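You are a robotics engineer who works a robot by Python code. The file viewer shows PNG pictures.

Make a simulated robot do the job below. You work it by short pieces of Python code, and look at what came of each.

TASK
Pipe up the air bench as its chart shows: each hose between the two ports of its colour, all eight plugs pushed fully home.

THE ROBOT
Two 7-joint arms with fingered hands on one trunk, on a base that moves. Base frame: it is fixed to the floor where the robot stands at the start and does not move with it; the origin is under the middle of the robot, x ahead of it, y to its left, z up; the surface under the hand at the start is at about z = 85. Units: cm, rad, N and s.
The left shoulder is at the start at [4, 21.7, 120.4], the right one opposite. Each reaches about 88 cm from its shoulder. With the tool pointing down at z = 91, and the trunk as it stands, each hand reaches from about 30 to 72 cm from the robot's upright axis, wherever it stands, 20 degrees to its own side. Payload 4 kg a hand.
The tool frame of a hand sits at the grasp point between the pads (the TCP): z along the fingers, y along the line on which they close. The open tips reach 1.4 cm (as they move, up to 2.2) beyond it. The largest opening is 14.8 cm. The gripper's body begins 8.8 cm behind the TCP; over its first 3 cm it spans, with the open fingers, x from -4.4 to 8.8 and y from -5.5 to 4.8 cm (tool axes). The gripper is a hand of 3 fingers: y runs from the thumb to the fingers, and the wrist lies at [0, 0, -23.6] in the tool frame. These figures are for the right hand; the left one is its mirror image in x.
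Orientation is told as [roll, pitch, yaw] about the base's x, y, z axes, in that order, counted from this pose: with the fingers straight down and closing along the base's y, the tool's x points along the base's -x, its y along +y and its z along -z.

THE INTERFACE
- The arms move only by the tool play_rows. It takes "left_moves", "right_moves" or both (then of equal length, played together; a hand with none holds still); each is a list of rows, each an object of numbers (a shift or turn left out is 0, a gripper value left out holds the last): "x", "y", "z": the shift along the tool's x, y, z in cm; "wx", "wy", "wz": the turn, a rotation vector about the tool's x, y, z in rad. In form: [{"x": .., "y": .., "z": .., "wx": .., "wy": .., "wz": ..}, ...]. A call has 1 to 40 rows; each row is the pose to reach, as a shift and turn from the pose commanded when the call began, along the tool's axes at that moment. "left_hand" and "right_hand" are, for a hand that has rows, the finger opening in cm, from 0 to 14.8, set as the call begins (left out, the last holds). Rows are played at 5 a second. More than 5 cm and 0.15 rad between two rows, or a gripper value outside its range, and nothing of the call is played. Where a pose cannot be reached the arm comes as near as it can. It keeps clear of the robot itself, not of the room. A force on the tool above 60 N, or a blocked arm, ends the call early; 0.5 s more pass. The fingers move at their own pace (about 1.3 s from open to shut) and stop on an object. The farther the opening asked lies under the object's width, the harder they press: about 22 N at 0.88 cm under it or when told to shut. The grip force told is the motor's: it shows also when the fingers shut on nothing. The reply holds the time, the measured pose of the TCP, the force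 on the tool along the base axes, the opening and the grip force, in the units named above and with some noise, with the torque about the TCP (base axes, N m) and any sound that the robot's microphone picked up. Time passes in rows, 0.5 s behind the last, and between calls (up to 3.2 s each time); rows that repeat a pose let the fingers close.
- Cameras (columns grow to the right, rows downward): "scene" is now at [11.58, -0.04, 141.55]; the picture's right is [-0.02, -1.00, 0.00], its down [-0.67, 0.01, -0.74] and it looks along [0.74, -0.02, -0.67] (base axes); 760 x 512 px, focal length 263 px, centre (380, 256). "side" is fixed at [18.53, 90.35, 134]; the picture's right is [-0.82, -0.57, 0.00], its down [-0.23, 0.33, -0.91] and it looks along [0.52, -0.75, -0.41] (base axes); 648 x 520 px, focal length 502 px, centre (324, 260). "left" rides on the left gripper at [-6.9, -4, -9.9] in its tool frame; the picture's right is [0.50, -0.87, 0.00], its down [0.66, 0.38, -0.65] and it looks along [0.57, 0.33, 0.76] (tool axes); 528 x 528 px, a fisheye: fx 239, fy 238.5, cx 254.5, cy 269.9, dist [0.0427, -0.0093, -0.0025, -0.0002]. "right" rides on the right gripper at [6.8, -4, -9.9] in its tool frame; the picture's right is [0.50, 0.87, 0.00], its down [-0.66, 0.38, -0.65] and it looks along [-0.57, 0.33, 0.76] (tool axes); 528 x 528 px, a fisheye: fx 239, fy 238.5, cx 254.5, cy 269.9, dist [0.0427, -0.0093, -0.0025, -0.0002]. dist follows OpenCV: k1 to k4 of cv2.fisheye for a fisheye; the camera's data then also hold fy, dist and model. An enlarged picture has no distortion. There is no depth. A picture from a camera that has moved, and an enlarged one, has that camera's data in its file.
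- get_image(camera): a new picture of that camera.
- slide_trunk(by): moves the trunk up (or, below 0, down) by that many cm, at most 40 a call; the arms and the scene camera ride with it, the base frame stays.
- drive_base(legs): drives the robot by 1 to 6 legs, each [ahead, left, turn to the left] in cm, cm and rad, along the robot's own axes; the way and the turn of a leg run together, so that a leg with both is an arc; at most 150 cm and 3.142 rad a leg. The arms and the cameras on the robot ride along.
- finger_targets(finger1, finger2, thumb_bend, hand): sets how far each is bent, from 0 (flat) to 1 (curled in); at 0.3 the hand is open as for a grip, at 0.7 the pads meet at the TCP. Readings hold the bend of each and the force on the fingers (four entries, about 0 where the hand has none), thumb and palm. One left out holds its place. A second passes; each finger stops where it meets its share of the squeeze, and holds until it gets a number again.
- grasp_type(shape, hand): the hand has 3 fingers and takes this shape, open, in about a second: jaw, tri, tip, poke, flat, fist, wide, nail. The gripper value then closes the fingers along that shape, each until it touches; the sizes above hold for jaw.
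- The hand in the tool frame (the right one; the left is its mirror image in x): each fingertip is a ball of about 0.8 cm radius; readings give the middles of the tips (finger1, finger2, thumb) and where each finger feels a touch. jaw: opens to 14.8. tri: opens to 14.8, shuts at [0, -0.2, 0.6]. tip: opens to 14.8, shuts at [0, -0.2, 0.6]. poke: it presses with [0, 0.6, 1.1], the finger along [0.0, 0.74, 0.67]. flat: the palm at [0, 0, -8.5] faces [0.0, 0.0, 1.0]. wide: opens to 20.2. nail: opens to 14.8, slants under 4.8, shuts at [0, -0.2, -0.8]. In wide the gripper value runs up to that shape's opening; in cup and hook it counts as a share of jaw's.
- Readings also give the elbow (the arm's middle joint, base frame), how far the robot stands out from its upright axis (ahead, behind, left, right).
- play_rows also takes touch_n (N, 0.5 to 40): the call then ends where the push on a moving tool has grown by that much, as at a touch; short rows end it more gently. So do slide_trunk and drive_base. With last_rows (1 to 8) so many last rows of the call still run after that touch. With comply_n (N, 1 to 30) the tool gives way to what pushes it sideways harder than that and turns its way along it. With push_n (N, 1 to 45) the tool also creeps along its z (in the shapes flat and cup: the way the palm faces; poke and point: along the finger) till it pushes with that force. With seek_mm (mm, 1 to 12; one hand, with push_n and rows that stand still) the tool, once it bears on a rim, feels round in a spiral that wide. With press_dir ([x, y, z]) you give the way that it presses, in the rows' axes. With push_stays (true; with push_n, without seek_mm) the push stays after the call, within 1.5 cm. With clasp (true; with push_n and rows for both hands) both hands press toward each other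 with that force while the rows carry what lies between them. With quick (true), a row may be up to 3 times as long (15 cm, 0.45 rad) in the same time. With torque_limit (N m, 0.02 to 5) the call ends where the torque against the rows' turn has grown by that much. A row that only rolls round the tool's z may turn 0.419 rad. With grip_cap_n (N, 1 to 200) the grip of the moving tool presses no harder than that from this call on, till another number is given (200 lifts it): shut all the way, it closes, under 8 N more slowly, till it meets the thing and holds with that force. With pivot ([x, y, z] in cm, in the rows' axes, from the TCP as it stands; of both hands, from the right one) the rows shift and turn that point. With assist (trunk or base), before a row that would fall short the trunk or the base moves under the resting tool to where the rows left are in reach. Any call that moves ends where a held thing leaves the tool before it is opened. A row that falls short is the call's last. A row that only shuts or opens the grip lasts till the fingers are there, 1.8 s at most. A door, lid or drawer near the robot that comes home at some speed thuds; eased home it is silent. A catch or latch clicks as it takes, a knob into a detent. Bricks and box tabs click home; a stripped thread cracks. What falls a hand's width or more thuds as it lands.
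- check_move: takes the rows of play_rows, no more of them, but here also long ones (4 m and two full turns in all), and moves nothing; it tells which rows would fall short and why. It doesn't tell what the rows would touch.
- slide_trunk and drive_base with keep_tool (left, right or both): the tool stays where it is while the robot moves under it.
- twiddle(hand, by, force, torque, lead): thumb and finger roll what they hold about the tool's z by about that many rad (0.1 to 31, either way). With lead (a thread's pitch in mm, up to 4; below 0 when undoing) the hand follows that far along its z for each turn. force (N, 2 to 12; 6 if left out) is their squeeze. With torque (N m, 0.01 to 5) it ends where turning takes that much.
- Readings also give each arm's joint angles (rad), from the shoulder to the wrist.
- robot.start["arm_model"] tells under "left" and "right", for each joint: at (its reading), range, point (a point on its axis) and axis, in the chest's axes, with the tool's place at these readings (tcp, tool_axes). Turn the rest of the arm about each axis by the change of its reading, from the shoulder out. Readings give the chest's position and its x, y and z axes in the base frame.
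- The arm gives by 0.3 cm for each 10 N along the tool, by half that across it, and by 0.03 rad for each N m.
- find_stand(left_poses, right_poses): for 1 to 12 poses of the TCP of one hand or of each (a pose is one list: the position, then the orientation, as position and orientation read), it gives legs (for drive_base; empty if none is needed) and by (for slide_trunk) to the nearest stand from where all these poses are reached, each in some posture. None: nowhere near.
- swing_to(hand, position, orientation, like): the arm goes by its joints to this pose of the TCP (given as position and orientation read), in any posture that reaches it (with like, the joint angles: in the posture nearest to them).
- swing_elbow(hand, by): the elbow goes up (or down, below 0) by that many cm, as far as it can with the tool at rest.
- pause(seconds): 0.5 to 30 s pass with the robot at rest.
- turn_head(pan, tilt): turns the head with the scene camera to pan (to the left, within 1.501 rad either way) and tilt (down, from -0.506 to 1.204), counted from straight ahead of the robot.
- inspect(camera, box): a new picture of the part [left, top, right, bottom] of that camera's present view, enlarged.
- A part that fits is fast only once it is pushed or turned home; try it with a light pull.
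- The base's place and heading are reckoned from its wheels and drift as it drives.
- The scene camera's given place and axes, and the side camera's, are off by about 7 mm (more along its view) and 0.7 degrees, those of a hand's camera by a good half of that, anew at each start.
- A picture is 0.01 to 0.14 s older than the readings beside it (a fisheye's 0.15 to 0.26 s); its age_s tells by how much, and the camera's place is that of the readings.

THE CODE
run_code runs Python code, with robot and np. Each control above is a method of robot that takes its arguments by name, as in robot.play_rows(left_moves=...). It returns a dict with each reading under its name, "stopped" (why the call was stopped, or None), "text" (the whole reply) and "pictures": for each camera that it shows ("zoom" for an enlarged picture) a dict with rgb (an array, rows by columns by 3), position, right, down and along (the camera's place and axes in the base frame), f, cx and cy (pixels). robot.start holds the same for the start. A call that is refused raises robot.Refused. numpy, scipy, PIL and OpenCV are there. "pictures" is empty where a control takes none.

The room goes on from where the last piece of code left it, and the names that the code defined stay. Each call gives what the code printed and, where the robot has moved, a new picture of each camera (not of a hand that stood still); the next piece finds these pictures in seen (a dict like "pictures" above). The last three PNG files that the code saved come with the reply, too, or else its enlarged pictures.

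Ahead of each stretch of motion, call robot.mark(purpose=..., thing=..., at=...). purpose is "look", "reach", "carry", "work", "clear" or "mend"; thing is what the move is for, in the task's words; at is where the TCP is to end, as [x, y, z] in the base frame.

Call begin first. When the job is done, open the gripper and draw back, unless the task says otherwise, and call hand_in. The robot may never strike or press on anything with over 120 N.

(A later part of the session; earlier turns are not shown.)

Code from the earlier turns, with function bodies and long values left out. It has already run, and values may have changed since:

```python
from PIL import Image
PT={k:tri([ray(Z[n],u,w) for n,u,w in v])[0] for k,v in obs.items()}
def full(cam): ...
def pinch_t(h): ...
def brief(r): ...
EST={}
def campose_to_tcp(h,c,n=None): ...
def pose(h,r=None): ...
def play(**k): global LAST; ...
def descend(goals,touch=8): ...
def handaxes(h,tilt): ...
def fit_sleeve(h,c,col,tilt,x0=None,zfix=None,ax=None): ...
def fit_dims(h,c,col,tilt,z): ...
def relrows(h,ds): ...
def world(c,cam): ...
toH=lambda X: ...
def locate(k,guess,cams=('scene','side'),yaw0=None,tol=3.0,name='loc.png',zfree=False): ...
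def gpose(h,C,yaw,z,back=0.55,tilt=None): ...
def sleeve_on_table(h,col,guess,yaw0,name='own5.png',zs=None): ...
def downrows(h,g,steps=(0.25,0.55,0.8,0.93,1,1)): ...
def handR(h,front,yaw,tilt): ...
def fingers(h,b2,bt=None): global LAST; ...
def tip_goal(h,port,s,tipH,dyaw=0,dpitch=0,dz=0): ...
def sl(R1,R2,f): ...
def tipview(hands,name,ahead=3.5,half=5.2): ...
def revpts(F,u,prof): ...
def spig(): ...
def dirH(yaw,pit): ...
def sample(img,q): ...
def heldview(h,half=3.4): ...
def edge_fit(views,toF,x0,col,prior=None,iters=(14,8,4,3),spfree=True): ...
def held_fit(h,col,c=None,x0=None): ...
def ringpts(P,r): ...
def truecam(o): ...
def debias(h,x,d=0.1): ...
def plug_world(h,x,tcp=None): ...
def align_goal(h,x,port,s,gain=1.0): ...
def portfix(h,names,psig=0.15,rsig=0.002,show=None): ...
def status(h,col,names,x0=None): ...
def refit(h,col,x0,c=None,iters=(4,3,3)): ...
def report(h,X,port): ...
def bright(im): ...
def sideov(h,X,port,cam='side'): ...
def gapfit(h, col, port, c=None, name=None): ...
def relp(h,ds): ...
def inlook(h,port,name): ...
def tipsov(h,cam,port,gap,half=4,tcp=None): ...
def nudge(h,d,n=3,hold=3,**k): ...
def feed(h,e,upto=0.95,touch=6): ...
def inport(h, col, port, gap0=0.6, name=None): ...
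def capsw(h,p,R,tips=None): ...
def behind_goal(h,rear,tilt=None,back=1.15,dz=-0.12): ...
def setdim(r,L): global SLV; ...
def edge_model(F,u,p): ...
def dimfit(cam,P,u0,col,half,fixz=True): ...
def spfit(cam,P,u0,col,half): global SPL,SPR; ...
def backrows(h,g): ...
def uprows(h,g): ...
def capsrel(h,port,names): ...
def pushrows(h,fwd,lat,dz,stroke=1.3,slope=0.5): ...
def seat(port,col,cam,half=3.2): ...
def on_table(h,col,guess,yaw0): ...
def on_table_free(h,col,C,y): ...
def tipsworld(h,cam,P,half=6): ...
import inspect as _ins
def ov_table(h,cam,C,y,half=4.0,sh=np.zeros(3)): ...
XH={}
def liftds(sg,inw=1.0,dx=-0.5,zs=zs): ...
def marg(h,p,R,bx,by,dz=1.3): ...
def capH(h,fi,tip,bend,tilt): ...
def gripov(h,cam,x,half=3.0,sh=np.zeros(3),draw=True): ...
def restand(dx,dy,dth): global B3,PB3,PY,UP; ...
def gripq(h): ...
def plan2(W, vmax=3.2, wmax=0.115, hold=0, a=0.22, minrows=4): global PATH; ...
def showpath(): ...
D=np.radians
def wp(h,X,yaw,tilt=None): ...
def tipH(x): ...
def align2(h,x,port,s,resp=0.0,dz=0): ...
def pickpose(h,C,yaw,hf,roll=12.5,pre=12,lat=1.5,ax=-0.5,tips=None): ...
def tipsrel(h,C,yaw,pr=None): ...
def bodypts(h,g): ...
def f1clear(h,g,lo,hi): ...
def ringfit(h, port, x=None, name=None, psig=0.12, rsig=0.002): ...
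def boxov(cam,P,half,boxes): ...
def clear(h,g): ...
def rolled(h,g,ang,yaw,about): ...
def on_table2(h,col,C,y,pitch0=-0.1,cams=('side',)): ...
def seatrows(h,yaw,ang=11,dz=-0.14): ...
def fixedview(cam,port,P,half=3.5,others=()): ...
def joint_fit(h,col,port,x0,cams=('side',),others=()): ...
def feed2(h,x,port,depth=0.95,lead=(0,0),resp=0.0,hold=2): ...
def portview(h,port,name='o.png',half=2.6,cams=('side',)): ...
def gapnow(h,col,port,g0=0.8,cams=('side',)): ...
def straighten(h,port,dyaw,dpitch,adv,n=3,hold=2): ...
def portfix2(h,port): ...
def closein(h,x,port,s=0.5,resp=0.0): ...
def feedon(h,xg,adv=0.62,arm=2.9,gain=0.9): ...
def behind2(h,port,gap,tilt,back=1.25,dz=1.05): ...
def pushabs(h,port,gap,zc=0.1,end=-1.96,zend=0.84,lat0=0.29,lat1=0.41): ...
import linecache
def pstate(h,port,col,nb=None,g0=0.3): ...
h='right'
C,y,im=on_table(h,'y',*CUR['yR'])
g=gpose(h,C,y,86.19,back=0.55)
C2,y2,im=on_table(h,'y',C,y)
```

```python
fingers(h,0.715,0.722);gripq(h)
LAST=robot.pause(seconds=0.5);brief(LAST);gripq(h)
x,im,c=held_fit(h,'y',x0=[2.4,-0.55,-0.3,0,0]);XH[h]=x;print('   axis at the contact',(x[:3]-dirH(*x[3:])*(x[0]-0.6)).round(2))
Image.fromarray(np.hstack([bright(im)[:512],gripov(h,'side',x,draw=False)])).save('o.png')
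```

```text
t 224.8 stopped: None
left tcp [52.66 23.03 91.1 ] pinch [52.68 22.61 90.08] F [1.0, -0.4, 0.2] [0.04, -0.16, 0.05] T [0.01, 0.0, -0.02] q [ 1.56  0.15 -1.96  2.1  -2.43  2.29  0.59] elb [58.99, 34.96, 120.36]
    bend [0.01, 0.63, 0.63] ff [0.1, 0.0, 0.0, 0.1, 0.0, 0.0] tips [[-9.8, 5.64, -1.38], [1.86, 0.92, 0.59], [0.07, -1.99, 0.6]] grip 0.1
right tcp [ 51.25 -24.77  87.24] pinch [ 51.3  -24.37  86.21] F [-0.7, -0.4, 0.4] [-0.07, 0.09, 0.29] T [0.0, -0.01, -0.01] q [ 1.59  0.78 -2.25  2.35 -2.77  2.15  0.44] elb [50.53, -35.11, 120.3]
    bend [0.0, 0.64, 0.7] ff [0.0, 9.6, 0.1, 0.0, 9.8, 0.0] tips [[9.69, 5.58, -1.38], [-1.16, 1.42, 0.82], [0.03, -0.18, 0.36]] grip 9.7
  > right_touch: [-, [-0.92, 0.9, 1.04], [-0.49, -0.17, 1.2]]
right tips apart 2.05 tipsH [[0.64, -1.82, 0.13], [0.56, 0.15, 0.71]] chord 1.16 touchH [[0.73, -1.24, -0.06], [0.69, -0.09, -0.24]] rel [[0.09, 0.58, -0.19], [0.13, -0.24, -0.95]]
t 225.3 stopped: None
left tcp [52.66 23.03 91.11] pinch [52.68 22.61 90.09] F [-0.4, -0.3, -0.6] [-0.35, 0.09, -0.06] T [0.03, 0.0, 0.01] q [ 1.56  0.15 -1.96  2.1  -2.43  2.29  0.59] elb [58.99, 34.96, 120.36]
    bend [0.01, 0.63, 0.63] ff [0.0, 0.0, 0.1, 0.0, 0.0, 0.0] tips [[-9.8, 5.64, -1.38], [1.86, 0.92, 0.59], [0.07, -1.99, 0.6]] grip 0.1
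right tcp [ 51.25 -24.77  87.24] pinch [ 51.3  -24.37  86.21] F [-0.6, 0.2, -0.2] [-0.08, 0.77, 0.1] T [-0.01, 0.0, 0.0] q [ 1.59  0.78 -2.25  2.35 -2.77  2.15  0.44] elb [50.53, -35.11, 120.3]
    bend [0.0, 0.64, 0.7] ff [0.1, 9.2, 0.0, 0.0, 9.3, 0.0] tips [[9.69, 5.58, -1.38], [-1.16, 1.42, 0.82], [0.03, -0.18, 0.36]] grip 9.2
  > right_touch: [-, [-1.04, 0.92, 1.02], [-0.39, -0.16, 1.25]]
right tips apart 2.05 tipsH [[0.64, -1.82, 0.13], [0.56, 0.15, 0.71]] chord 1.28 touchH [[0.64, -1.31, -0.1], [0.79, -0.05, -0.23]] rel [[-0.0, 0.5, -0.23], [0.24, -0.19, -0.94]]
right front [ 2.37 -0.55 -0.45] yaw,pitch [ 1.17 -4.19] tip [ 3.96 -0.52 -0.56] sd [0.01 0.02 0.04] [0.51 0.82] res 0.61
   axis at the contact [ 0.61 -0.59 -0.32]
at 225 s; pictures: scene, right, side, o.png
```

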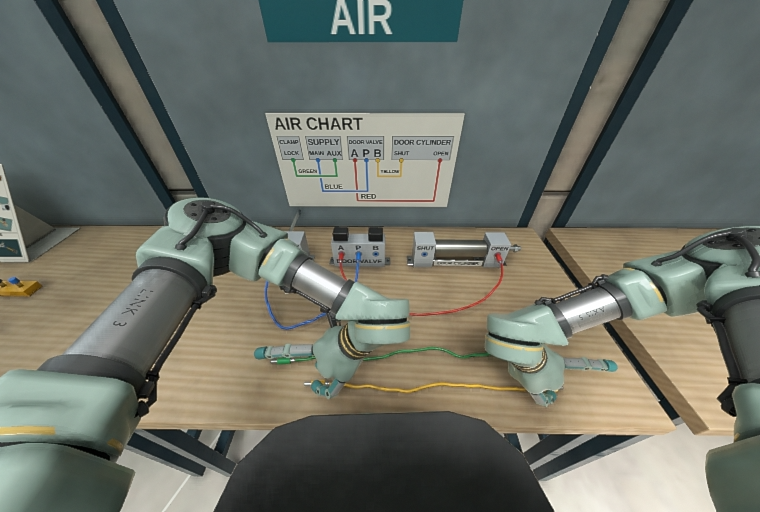

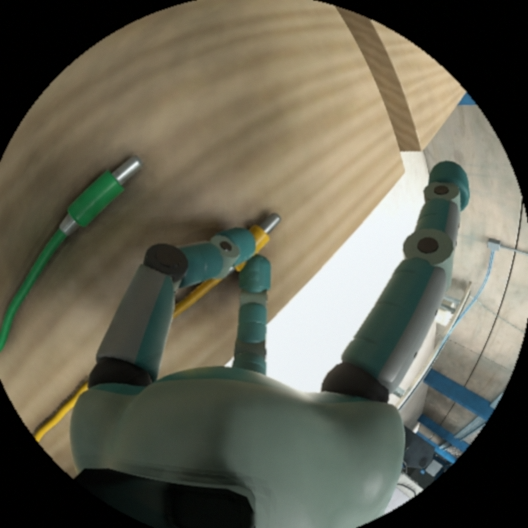

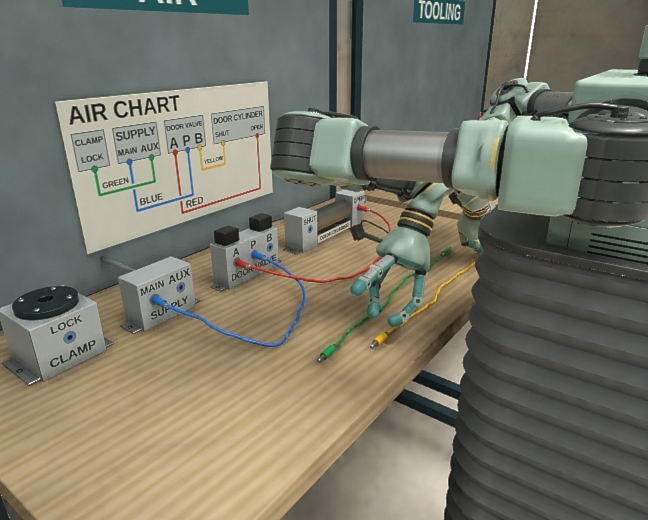

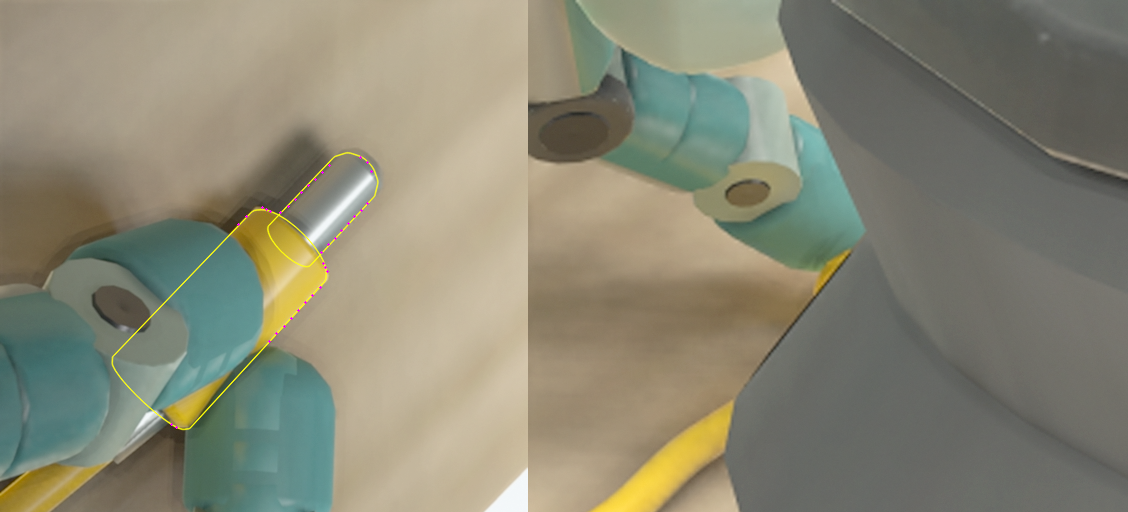

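```python
h='right';x=XH[h];EST[h]=campose_to_tcp(h,full(h));p,R=pose(h)
xe=x.copy();xe[3]=D(-2);xe[4]=D(2.5);xe[2]+=0.2;xe[1]-=0.08
g=tip_goal(h,PT['SHUT'],1.6,tipH(xe),dyaw=xe[3],dpitch=xe[4]);pn=p+R@pinch_t(h);gn=g[0]+g[1]@pinch_t(h);print(pn,gn)
W={h:[wp(h,pn+[0.6,0.3,1.6],-89),wp(h,[60.5,-22.0,89.3],-67),wp(h,[69.8,-17.7,90.4],-43),wp(h,[77.3,-11.5,90.8],-20),g]}
mv=plan2(W,vmax=2.6,wmax=0.095,hold=2);showpath();print([min(v[0] for v in clear(h,q).values()) for q in PATH[h]]);print(robot.check_move(**mv)['text'][:400])
```

```text
[ 51.21 -24.46  86.13] [82.83 -3.77 90.79]
0 {'right': ([51.4, -24.4, 86.7], -92.0)} 
1 {'right': ([51.7, -24.2, 87.6], -91.0)} 
2 {'right': ([52.8, -23.8, 88.2], -88.0)} 
3 {'right': ([54.3, -23.5, 88.6], -84.0)} 
4 {'right': ([56.3, -23.0, 88.8], -79.0)} 
5 {'right': ([58.5, -22.6, 89.1], -74.0)} 
6 {'right': ([60.5, -22.0, 89.3], -68.0)} 
7 {'right': ([62.6, -21.3, 89.6], -63.0)} 
8 {'right': ([64.7, -20.4, 89.9], -58.0)} 
9 {'right': ([66.7, -19.4, 90.1], -53.0)} 
10 {'right': ([68.7, -18.3, 90.3], -48.0)} 
11 {'right': ([70.6, -17.2, 90.5], -42.0)} 
12 {'right': ([72.3, -16.0, 90.6], -37.0)} 
13 {'right': ([74.1, -14.6, 90.7], -32.0)} 
14 {'right': ([75.7, -13.1, 90.8], -27.0)} 
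15 {'right': ([77.3, -11.5, 90.8], -21.0)} 
16 {'right': ([78.8, -9.7, 90.8], -16.0)} 
17 {'right': ([80.2, -7.9, 90.8], -11.0)} 
18 {'right': ([81.3, -6.4, 90.8], -7.0)} 
19 {'right': ([82.0, -5.1, 90.8], -4.0)} 
20 {'right': ([82.5, -4.3, 90.8], -2.0)} 
21 {'right': ([82.8, -3.8, 90.8], -1.0)} 
[28.1, 28.0, 27.2, 26.1, 24.8, 23.4, 22.2, 20.5, 17.9, 15.3, 13.0, 10.9, 9.2, 8.4, 8.6, 8.7, 6.3, 4.6, 3.9, 3.8, 3.7, 3.7]
every row is in reach
right fingertips at the last pose, as now bent (base frame): [[91.8, -3.7, 99.1], [83.4, -5.3, 90.8], [83.3, -3.4, 91.4]]
at 225 s; pictures: scene, side
```

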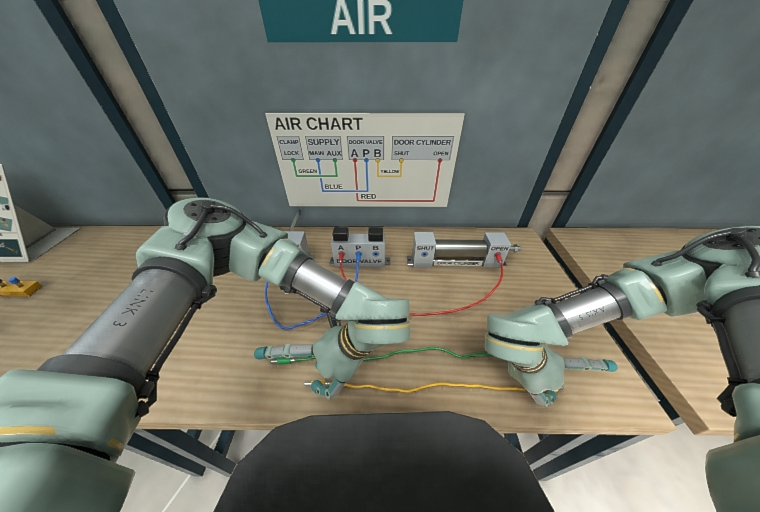

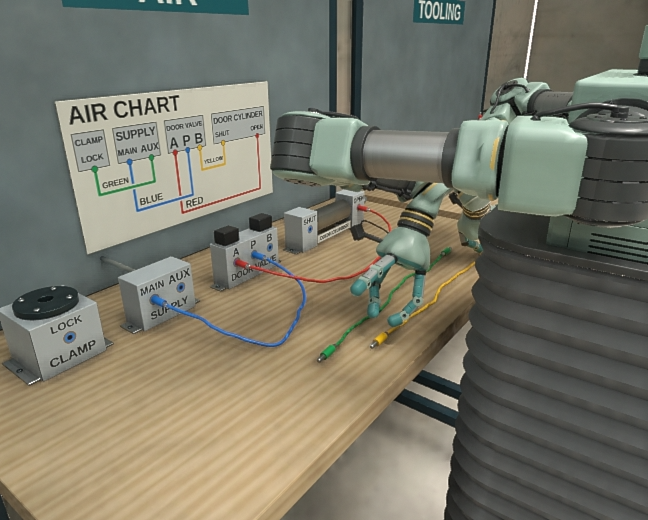

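```python
robot.mark(purpose='carry',thing='yellow plug to DOOR CYLINDER SHUT',at=[float(v) for v in g[0]])
r=play(right_moves=mv['right_moves'][:2]);gripq(h)
x2,im,c=held_fit(h,'y',x0=x);print('   axis at the contact',(x2[:3]-dirH(*x2[3:])*(x2[0]-0.6)).round(2))
Image.fromarray(np.hstack([bright(im)[:512],gripov(h,'side',x2,draw=False)])).save('o.png')
```

```text
t 226.2 stopped: None
left tcp [52.66 23.04 91.11] pinch [52.68 22.62 90.09] F [0.8, 0.0, 0.0]  T [0.02, 0.01, -0.01] q [ 1.56  0.15 -1.96  2.1  -2.43  2.29  0.59] elb [58.99, 34.96, 120.36]
    bend [0.01, 0.63, 0.63] ff [0.0, 0.0, 0.1, 0.0, 0.0, 0.0] tips [[-9.8, 5.64, -1.38], [1.86, 0.92, 0.59], [0.07, -1.99, 0.6]] grip 0.0
right tcp [ 51.78 -24.5   88.72] pinch [ 51.81 -24.11  87.69] F [-0.6, 0.3, 0.2]  T [-0.03, 0.05, 0.02] q [ 1.63  0.76 -2.25  2.36 -2.74  2.16  0.41] elb [50.66, -34.56, 121.41]
    bend [0.0, 0.64, 0.7] ff [0.0, 9.3, 0.1, 0.0, 9.3, 0.0] tips [[9.69, 5.58, -1.38], [-1.16, 1.42, 0.82], [0.03, -0.18, 0.36]] grip 9.7
  > right_touch: [-, [-0.96, 0.95, 1.0], [-0.51, -0.18, 1.2]]
  > right joints allow a turn about the tool's z of: [2.618, -3.665]
right tips apart 2.05 tipsH [[0.64, -1.82, 0.13], [0.56, 0.15, 0.71]] chord 1.23 touchH [[0.7, -1.3, -0.03], [0.67, -0.09, -0.26]] rel [[0.06, 0.51, -0.16], [0.12, -0.24, -0.96]]
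right front [ 2.37 -0.5  -0.31] yaw,pitch [4.5  2.94] tip [ 3.96 -0.37 -0.23] sd [0.01 0.02 0.03] [0.33 0.55] res 0.24
   axis at the contact [ 0.61 -0.64 -0.4 ]
at 226 s; pictures: scene, right, side, o.png
```

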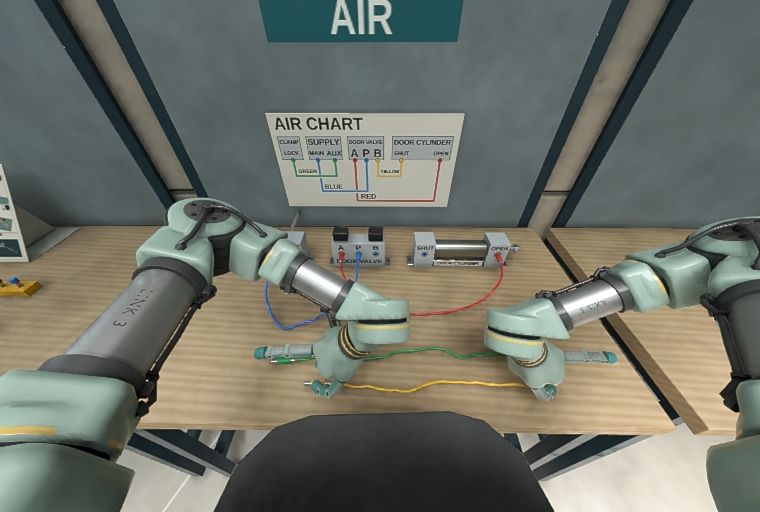

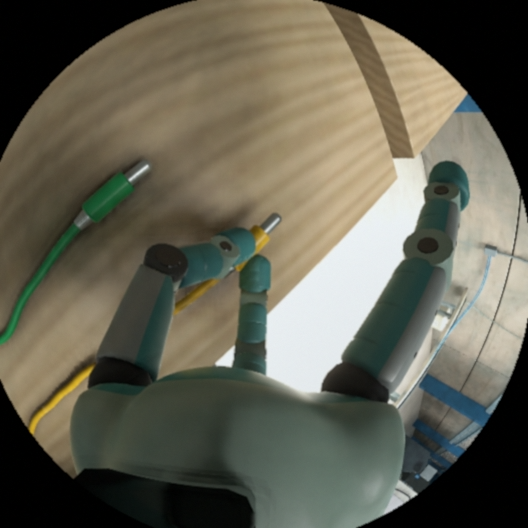

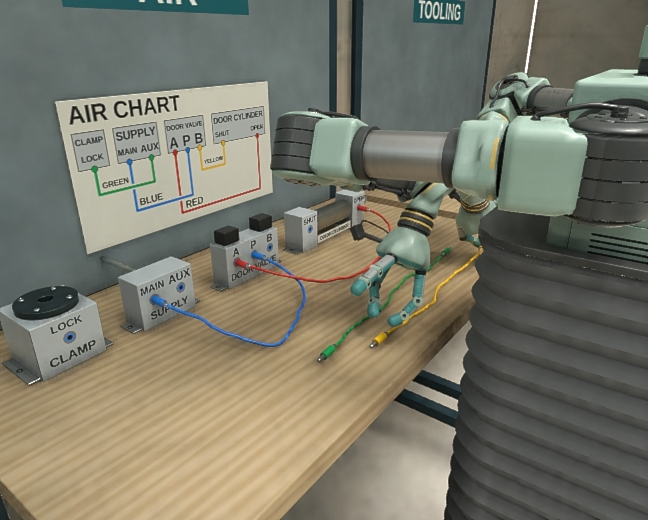

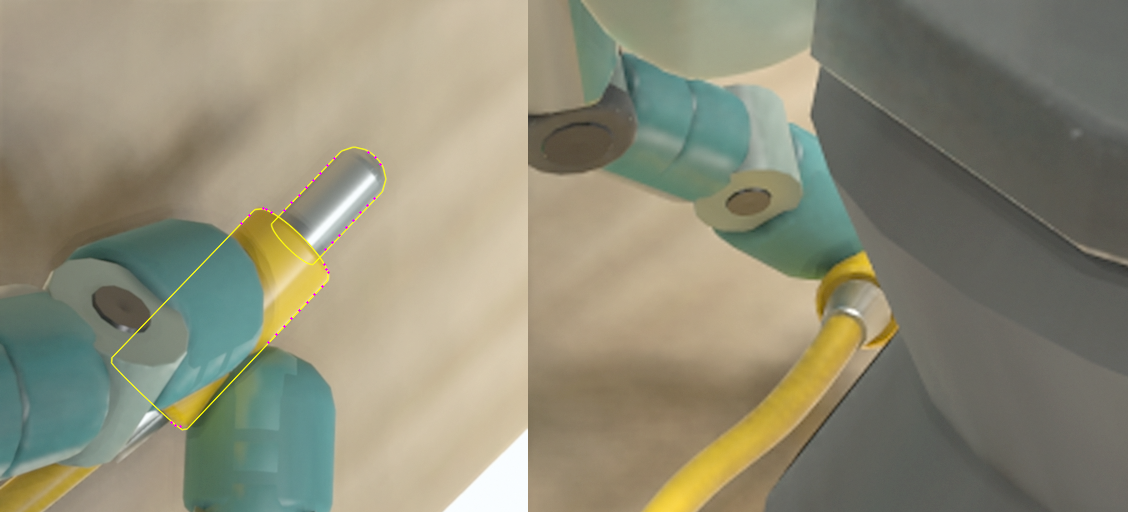

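```python
XH[h]=x2;EST[h]=campose_to_tcp(h,full(h))
xe=x2.copy();xe[3]=D(1.5);xe[4]=D(5);xe[2]+=0.06;xe[1]-=0.08
g=tip_goal(h,PT['SHUT'],1.6,tipH(xe),dyaw=xe[3],dpitch=xe[4])
W={h:[wp(h,[54,-23.6,88.7],-83),wp(h,[60.5,-22.0,89.4],-67),wp(h,[69.8,-17.7,90.4],-43),wp(h,[77.3,-11.5,90.8],-20),g]}
mv=plan2(W,vmax=2.6,wmax=0.095,hold=2);print(len(mv['right_moves']),[min(v[0] for v in clear(h,q).values()) for q in PATH[h]][-5:]);t=robot.check_move(**mv)['text'];print(t[:60]);assert t.startswith('every row')
r=play(**mv);gripq(h)
```

```text
23 [4.7, 3.8, 3.6, 3.5, 3.4]
every row is in reach
right fingertips at the last pose, as 
t 230.8 stopped: None
left tcp [52.72 23.05 91.12] pinch [52.74 22.63 90.1 ] F [0.1, 0.1, -0.2] [0.2, 0.24, -0.11] T [-0.01, -0.01, -0.02] q [ 1.56  0.15 -1.96  2.1  -2.43  2.3   0.59] elb [58.99, 34.96, 120.36]
    bend [0.01, 0.63, 0.63] ff [0.0, 0.0, 0.0, 0.0, 0.1, 0.0] tips [[-9.8, 5.64, -1.38], [1.86, 0.92, 0.59], [0.07, -1.99, 0.6]] grip 0.0
right tcp [83.49 -3.66 91.76] pinch [83.01 -3.59 90.77] F [-0.1, 0.5, -1.0] [-0.09, 0.26, 0.11] T [0.0, 0.0, 0.01] q [ 1.7   0.44 -2.1   1.6  -2.37  1.09 -0.88] elb [56.89, -24.6, 124.71]
    bend [0.0, 0.64, 0.7] ff [0.2, 9.1, 0.0, 0.1, 9.3, 0.0] tips [[9.69, 5.58, -1.38], [-1.16, 1.42, 0.82], [0.03, -0.18, 0.36]] grip 9.5
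  > right_touch: [-, [-1.01, 0.92, 1.05], [-0.54, -0.21, 1.18]]
  > right joints allow a turn about the tool's z of: [4.363, -2.443]
right tips apart 2.05 tipsH [[0.64, -1.82, 0.13], [0.56, 0.15, 0.71]] chord 1.23 touchH [[0.68, -1.3, -0.11], [0.63, -0.08, -0.27]] rel [[0.04, 0.52, -0.24], [0.07, -0.23, -0.97]]
at 231 s; pictures: scene, right, side
```

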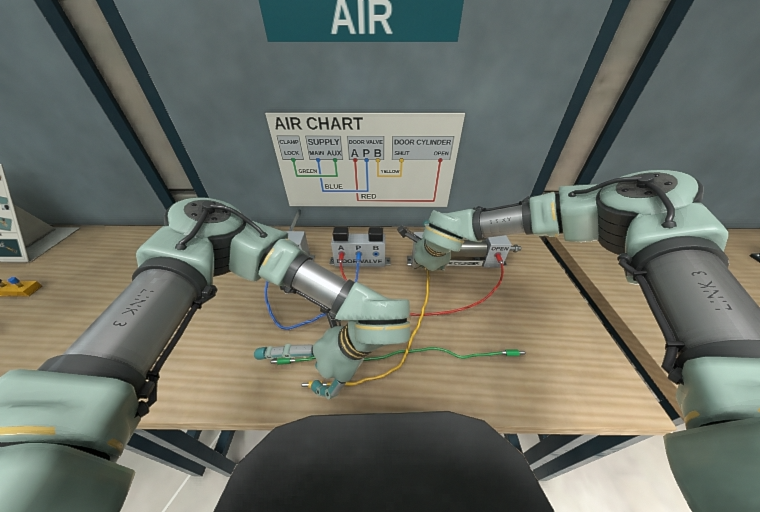

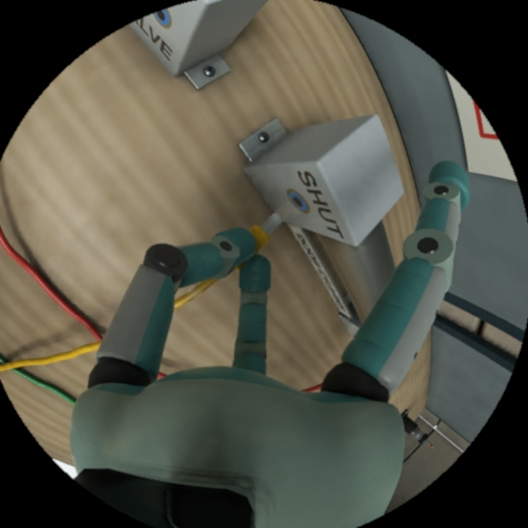

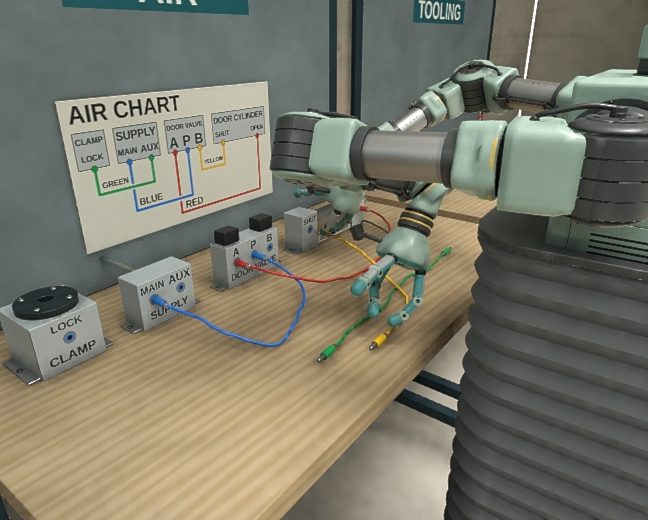

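```python
x,im,c=held_fit(h,'y',x0=xe);portfix(h,['SHUT','B']);report(h,x,'SHUT');xj=joint_fit(h,'y','SHUT',x,others=('B',));e=report(h,xj,'SHUT');XH[h]=xj
```

```text
right front [ 2.37 -0.49 -0.23] yaw,pitch [3.79 5.24] tip [ 3.96 -0.38 -0.09] sd [0.01 0.02 0.03] [0.36 0.62] res 0.24
right ports ['SHUT', 'B'] pose fix [-0.11  0.09 -0.04] [ 0.81  0.54 -6.51] res 0.65
    right tip-port (along,left,up) [-1.66  0.12 -0.01] dir [1.96 0.36]
   side SHUT shift [0. 0.] worst 0.006
right front [ 2.45 -0.6  -0.44] yaw,pitch [3.2  4.03] res 0.44 axis at contact [ 0.61 -0.7  -0.57]
    right tip-port (along,left,up) [-1.6  -0.01 -0.26] dir [ 1.38 -0.86]
at 231 s; pictures: o.png
```

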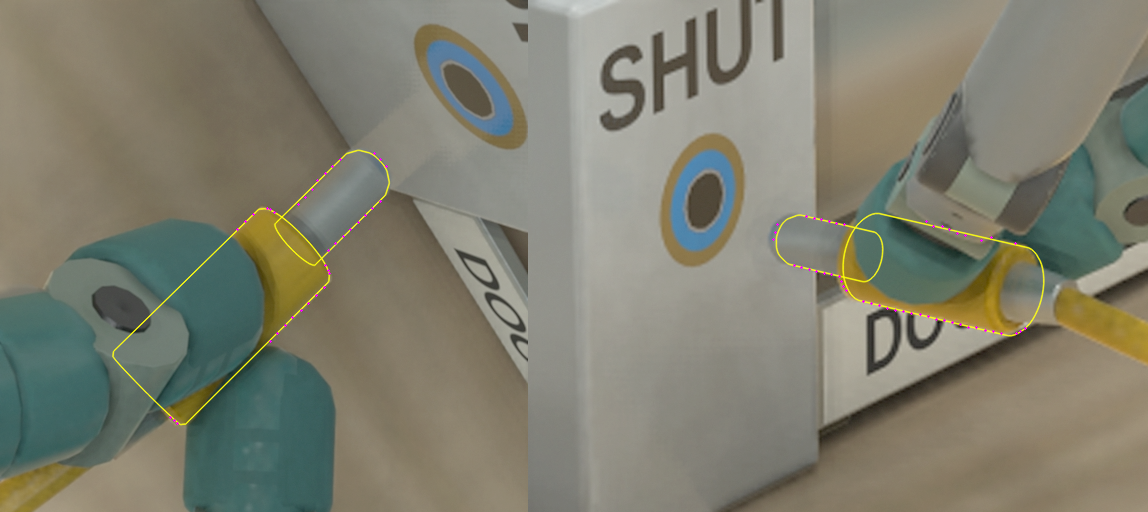

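```python
portfix(h,['SHUT']);report(h,x,'SHUT');xj=joint_fit(h,'y','SHUT',x,others=('B',));e=report(h,xj,'SHUT')
xj=joint_fit(h,'y','SHUT',xj,others=('B',));e=report(h,xj,'SHUT');XH[h]=xj
```

```text
right ports ['SHUT'] pose fix [-0.17  0.07 -0.03] [ 0.18  0.5  -0.52] res 0.42
    right tip-port (along,left,up) [-1.67  0.11  0.  ] dir [2.31 0.36]
   side SHUT shift [0. 0.] worst 0.007
right front [ 2.45 -0.58 -0.4 ] yaw,pitch [4.79 7.  ] res 0.6 axis at contact [ 0.62 -0.73 -0.63]
    right tip-port (along,left,up) [-1.61  0.05 -0.12] dir [3.28 2.12]
   side SHUT shift [0. 0.] worst 0.006
right front [ 2.5  -0.62 -0.47] yaw,pitch [3.41 4.17] res 0.6 axis at contact [ 0.61 -0.73 -0.61]
    right tip-port (along,left,up) [-1.57 -0.03 -0.27] dir [ 1.93 -0.71]
at 231 s; pictures: o.png
```

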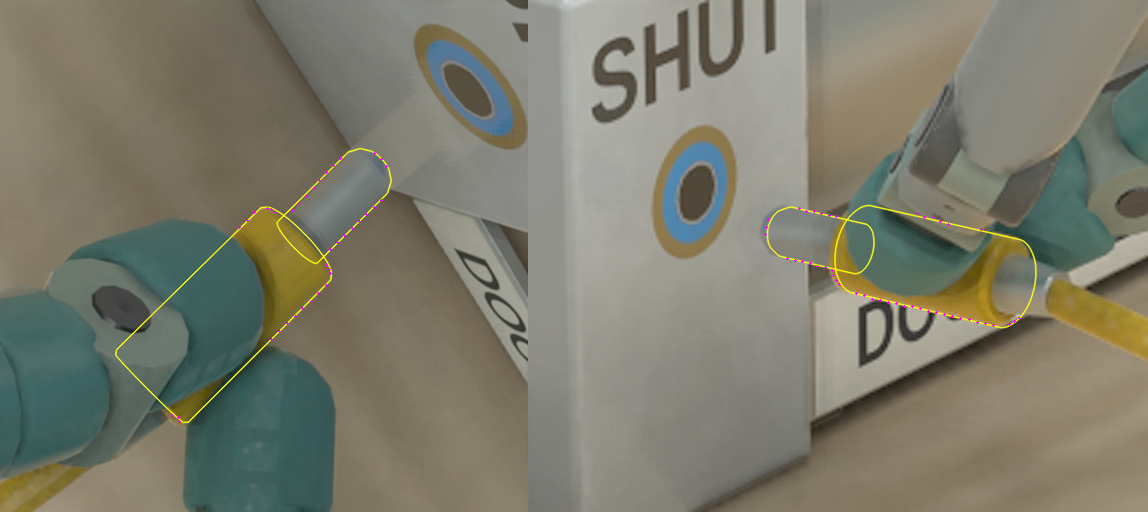

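```python
r=play(right_moves=closein(h,xj,'SHUT'));gripq(h)
portfix(h,['SHUT']);report(h,XH[h],'SHUT');xj=joint_fit(h,'y','SHUT',XH[h],others=('B',));e=report(h,xj,'SHUT')
```

```text
t 231.9 stopped: None
left tcp [52.73 23.05 91.12] pinch [52.75 22.63 90.1 ] F [0.4, 0.0, 1.1]  T [0.02, -0.01, 0.0] q [ 1.56  0.15 -1.96  2.1  -2.43  2.3   0.59] elb [58.99, 34.96, 120.36]
    bend [0.01, 0.63, 0.63] ff [0.0, 0.1, 0.0, 0.1, 0.1, 0.1] tips [[-9.8, 5.64, -1.38], [1.86, 0.92, 0.59], [0.07, -1.99, 0.6]] grip 0.0
right tcp [84.43 -3.55 92.09] pinch [83.96 -3.47 91.09] F [0.0, 0.2, -0.1]  T [0.02, -0.03, -0.04] q [ 1.7   0.41 -2.09  1.55 -2.37  1.1  -0.87] elb [57.09, -23.7, 124.53]
    bend [0.0, 0.64, 0.7] ff [0.1, 9.0, 0.1, 0.0, 9.3, 0.0] tips [[9.69, 5.58, -1.38], [-1.16, 1.42, 0.82], [0.03, -0.18, 0.36]] grip 9.4
  > right_touch: [-, [-1.11, 0.93, 0.94], [-0.49, -0.22, 1.26]]
  > right joints allow a turn about the tool's z of: [4.363, -2.443]
right tips apart 2.05 tipsH [[0.64, -1.82, 0.13], [0.56, 0.15, 0.71]] chord 1.35 touchH [[0.55, -1.36, -0.07], [0.7, -0.04, -0.31]] rel [[-0.09, 0.46, -0.2], [0.15, -0.19, -1.01]]
right ports ['SHUT'] pose fix [-0.22  0.17  0.15] [0.13 0.92 0.04] res 0.73
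    right tip-port (along,left,up) [-0.59  0.09  0.08] dir [-0.03 -0.01]
   side SHUT shift [0.01 0.01] worst 0.027
right front [ 2.49 -0.67 -0.55] yaw,pitch [2.96 3.85] res 0.45 axis at contact [ 0.61 -0.76 -0.67]
    right tip-port (along,left,up) [-0.61  0.03 -0.  ] dir [-0.48 -0.33]
at 232 s; pictures: scene, right, side, o.png
```

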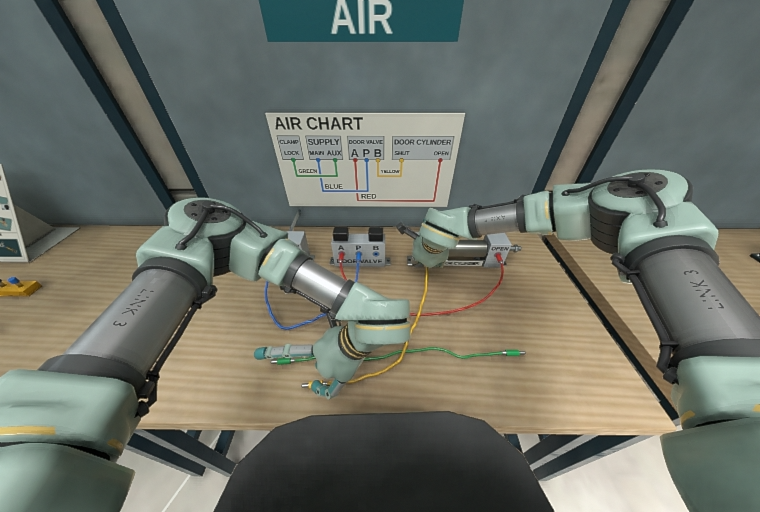

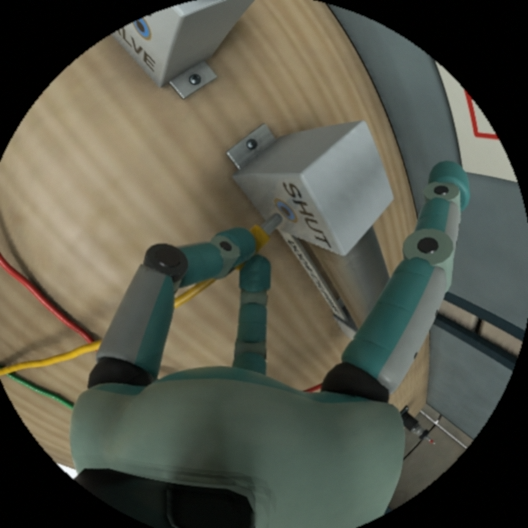

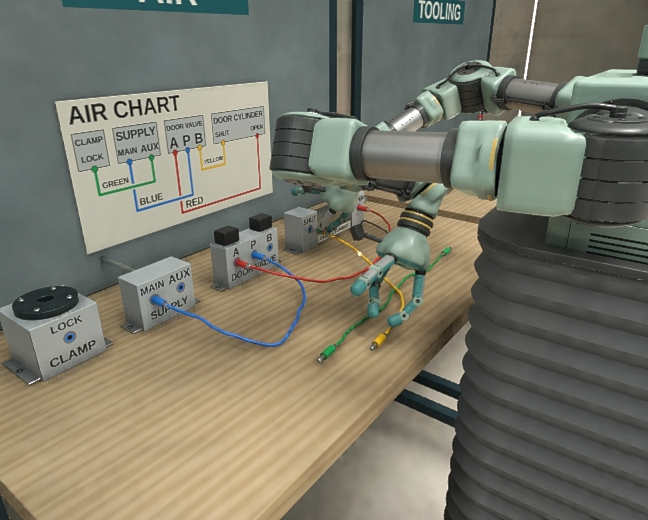

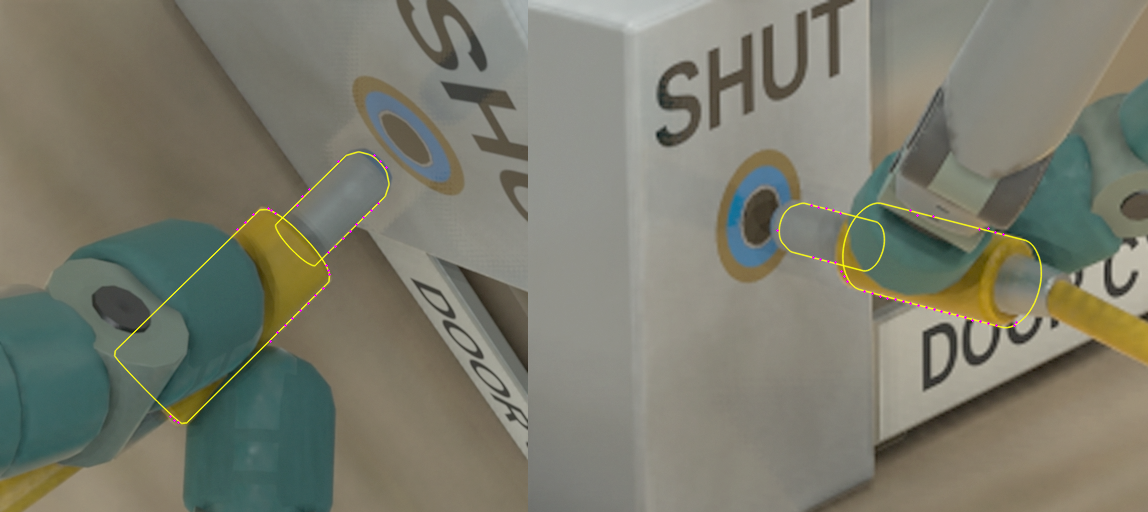

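```python
XH[h]=xj
g=align2(h,xj,PT['SHUT'],-1.0,0);print(clear(h,g))
robot.mark(purpose='work',thing='yellow plug into DOOR CYLINDER SHUT',at=[float(v) for v in g[0]])
r=play(right_moves=feed2(h,xj,'SHUT',0.75,lead=(0.0,-0.01),resp=D(0.5),hold=1),touch_n=4);gripq(h)
xg=gapnow(h,'y','SHUT',g0=1.05)
```

```text
{'f1': (3.9, 'shut'), 'cam': (7.4, 'coilB'), 'palm': (6.7, 'shut'), 'thumb': (3.0, 'shut'), 'f2': (3.3, 'shut')}
t 234.2 stopped: stopped in row 9 (right hand): the force on the tool changed by as much as was asked; the commanded pose now lies on the row's line, as far along as the tool got
left tcp [52.74 23.05 91.11] pinch [52.76 22.63 90.09] F [-1.0, 0.0, -0.2]  T [0.01, -0.04, -0.01] q [ 1.56  0.15 -1.96  2.1  -2.43  2.29  0.59] elb [58.73, 34.73, 120.47]
    bend [0.01, 0.63, 0.63] ff [0.0, 0.1, 0.2, 0.1, 0.0, 0.0] tips [[-9.8, 5.64, -1.38], [1.86, 0.92, 0.59], [0.07, -1.99, 0.6]] grip 0.0
right tcp [85.44 -3.72 92.08] pinch [84.99 -3.64 91.08] F [-1.9, 0.5, 0.1]  T [-0.01, 0.0, 0.0] q [ 1.68  0.41 -2.09  1.52 -2.37  1.08 -0.89] elb [56.88, -23.56, 124.04]
    bend [0.0, 0.64, 0.7] ff [0.1, 9.0, 0.1, 0.0, 9.5, 0.1] tips [[9.69, 5.58, -1.38], [-1.22, 1.29, 0.97], [0.03, -0.18, 0.36]] grip 9.1
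  > right_touch: [-, [-0.91, 0.76, 1.03], [-0.49, -0.24, 1.23]]
  > right joints allow a turn about the tool's z of: [4.363, -2.443]
  > stopped in row 9 (right hand): the force on the tool changed by as much as was asked; the commanded pose now lies on the row's line, as far along as the tool got
right tips apart 2.02 tipsH [[0.63, -1.73, -0.06], [0.56, 0.15, 0.71]] chord 1.10 touchH [[0.67, -1.11, -0.08], [0.68, -0.03, -0.29]] rel [[0.04, 0.62, -0.03], [0.12, -0.17, -0.99]]
SHUT gap 1.01 yaw,pitch [1.22 2.09] res 1.01
at 234 s; pictures: scene, right, side, o.png
```

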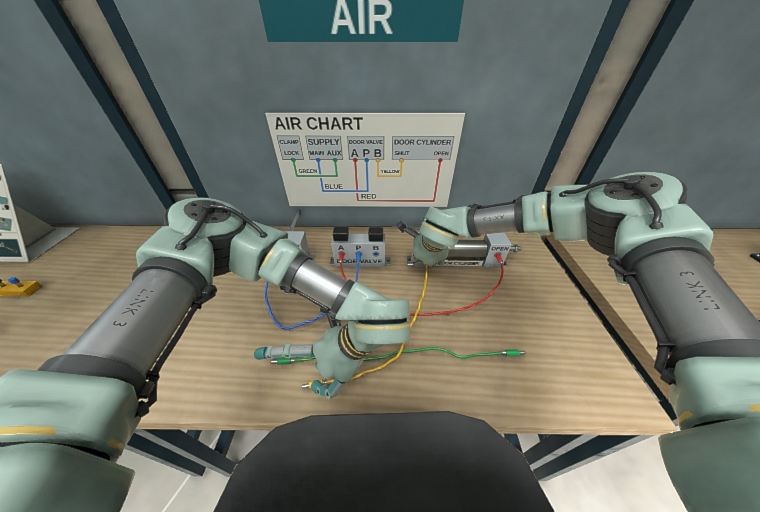

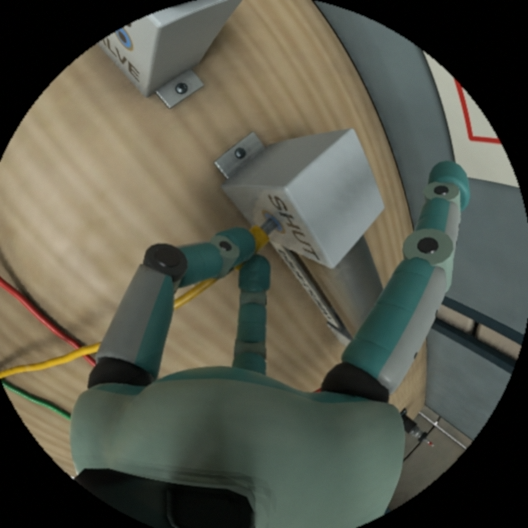

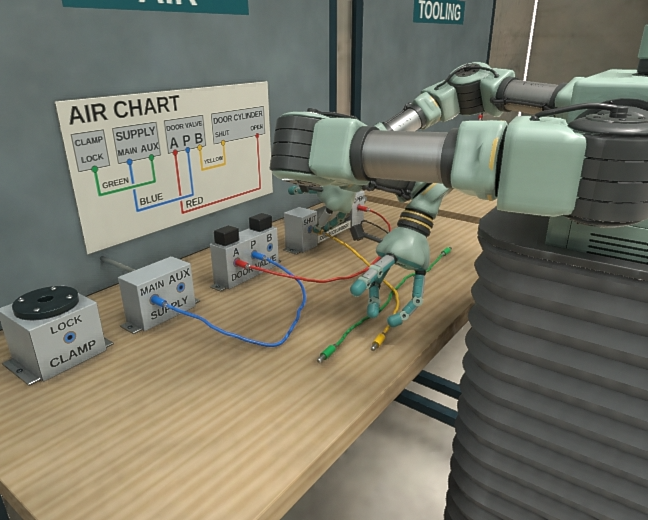

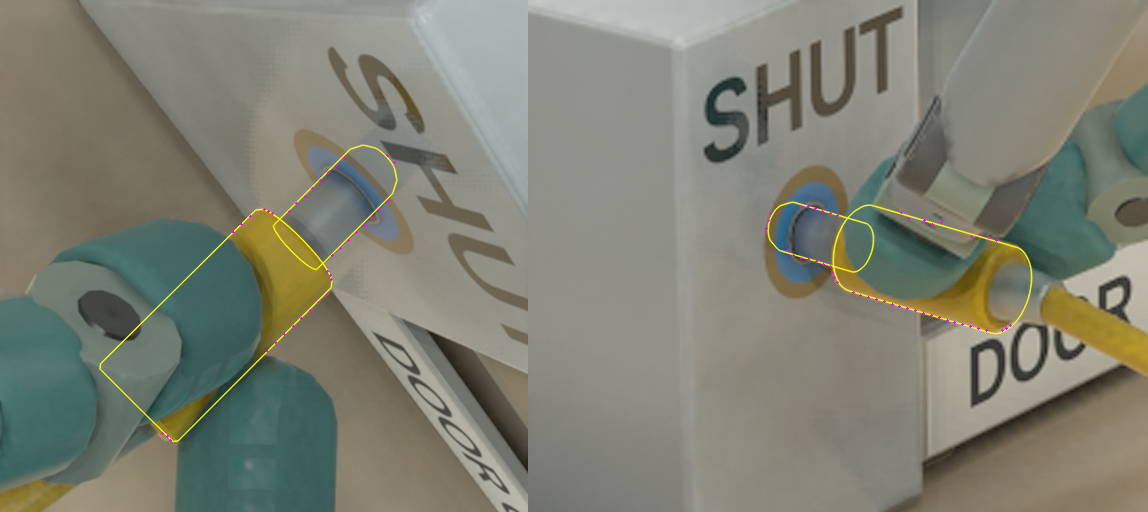

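```python
r=play(right_moves=feedon(h,xg),touch_n=7);gripq(h)
xg=gapnow(h,'y','SHUT',g0=0.7)
```

```text
t 235.9 stopped: None
left tcp [52.69 23.05 91.13] pinch [52.71 22.63 90.11] F [0.2, 0.2, 1.1] [-0.18, 0.03, 0.13] T [0.0, -0.02, -0.04] q [ 1.56  0.15 -1.96  2.1  -2.43  2.29  0.59] elb [58.73, 34.73, 120.47]
    bend [0.01, 0.63, 0.63] ff [0.0, 0.1, 0.0, 0.1, 0.1, 0.0] tips [[-9.8, 5.64, -1.38], [1.86, 0.92, 0.59], [0.07, -1.99, 0.6]] grip 0.0
right tcp [85.8  -3.72 92.19] pinch [85.34 -3.64 91.19] F [-5.0, -0.1, -1.0] [-4.24, 0.61, -0.42] T [0.01, 0.04, -0.02] q [ 1.68  0.4  -2.09  1.49 -2.34  1.07 -0.91] elb [57.15, -23.11, 124.04]
    bend [0.0, 0.64, 0.7] ff [0.1, 8.8, 0.1, 0.1, 9.0, 0.1] tips [[9.69, 5.58, -1.38], [-1.22, 1.29, 0.97], [0.03, -0.18, 0.36]] grip 8.9
  > right_touch: [-, [-1.02, 0.76, 1.02], [-0.5, -0.34, 1.19]]
  > right joints allow a turn about the tool's z of: [4.363, -2.269]
right tips apart 2.02 tipsH [[0.63, -1.73, -0.06], [0.56, 0.15, 0.71]] chord 1.23 touchH [[0.59, -1.16, -0.13], [0.61, 0.05, -0.29]] rel [[-0.04, 0.56, -0.07], [0.05, -0.09, -0.99]]
SHUT gap 0.60 yaw,pitch [-0.37 -2.11] res 0.58
at 236 s; pictures: scene, right, side, o.png
```

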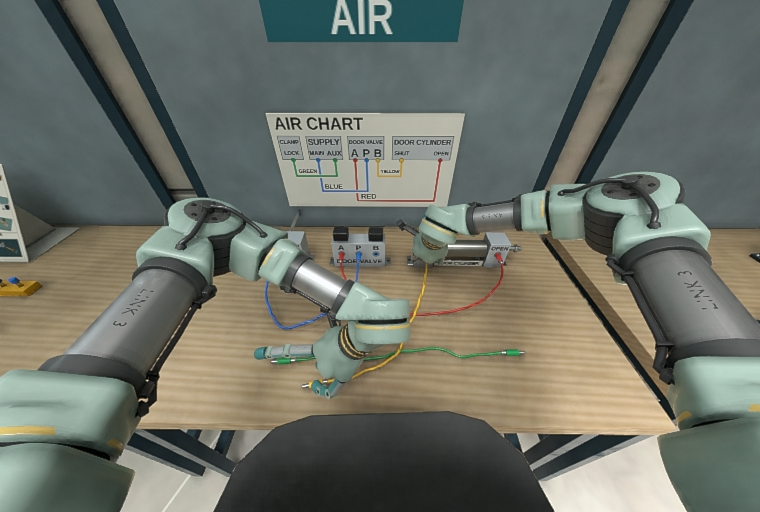

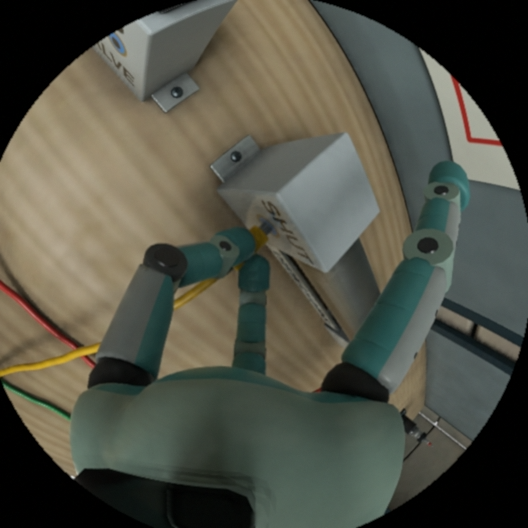

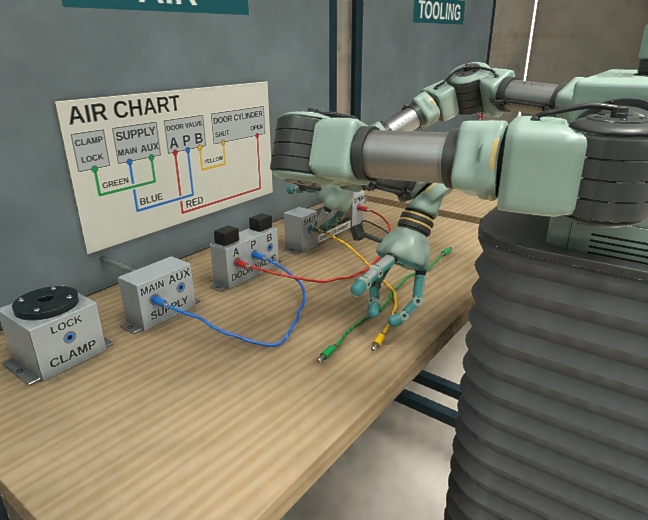

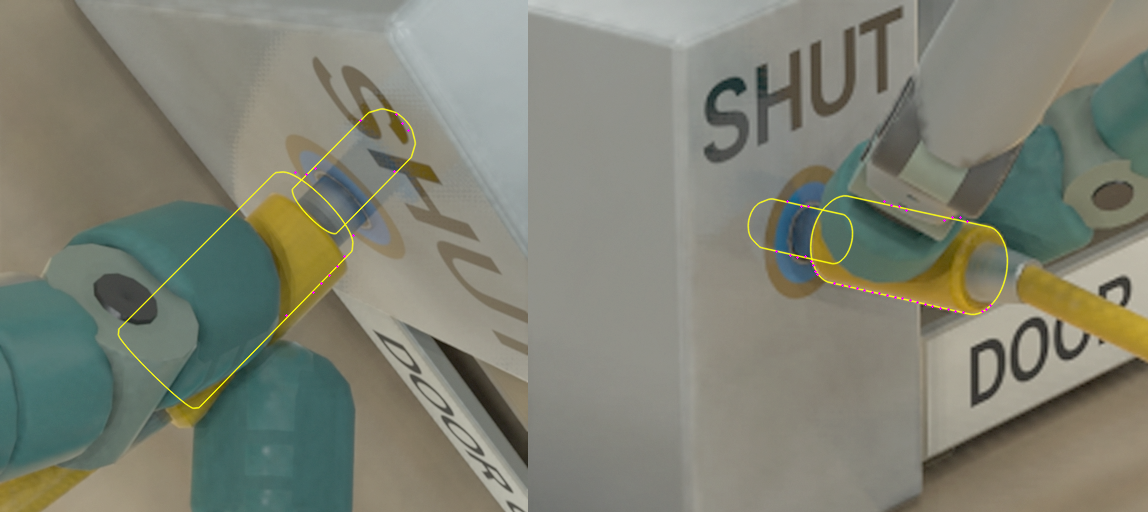

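```python
fingers(h,0.615,0.635)
EST[h]=campose_to_tcp(h,full(h));e0=EST[h];portfix(h,['B']);print('cam-only',e0[0],'fixed',EST[h][0],'reading',LAST[h+'_position'])
portview(h,'SHUT')
```

```text
t 237.0 stopped: None
left tcp [52.72 23.05 91.12] pinch [52.74 22.63 90.1 ] F [-0.2, 0.3, -0.4] [-0.11, -0.22, -0.2] T [-0.03, 0.0, 0.03] q [ 1.56  0.15 -1.96  2.1  -2.43  2.3   0.59] elb [58.86, 34.89, 120.28]
    bend [0.01, 0.63, 0.63] ff [0.1, 0.0, 0.1, 0.0, 0.1, 0.1] tips [[-9.8, 5.64, -1.38], [1.86, 0.92, 0.59], [0.07, -1.99, 0.6]] grip 0.0
right tcp [86.03 -3.69 92.13] pinch [85.58 -3.61 91.13] F [0.3, 0.5, 0.2] [-1.23, -0.13, -0.31] T [0.01, -0.02, 0.01] q [ 1.68  0.4  -2.09  1.49 -2.34  1.07 -0.91] elb [57.15, -23.11, 124.04]
    bend [0.0, 0.61, 0.63] ff [0.0, 0.0, 0.0, 0.0, 0.0, 0.1] tips [[9.69, 5.58, -1.38], [-1.95, 1.36, 0.61], [0.0, -1.94, 0.53]] grip 0.0
right ports ['B'] pose fix [0.06 0.08 0.18] [ 0.31 -0.18 -0.06] res 0.32
cam-only [86.03 -3.86 92.16] fixed [86.1  -3.78 92.33] reading [86.03, -3.69, 92.13]
at 237 s; pictures: scene, right, side, o.png
```

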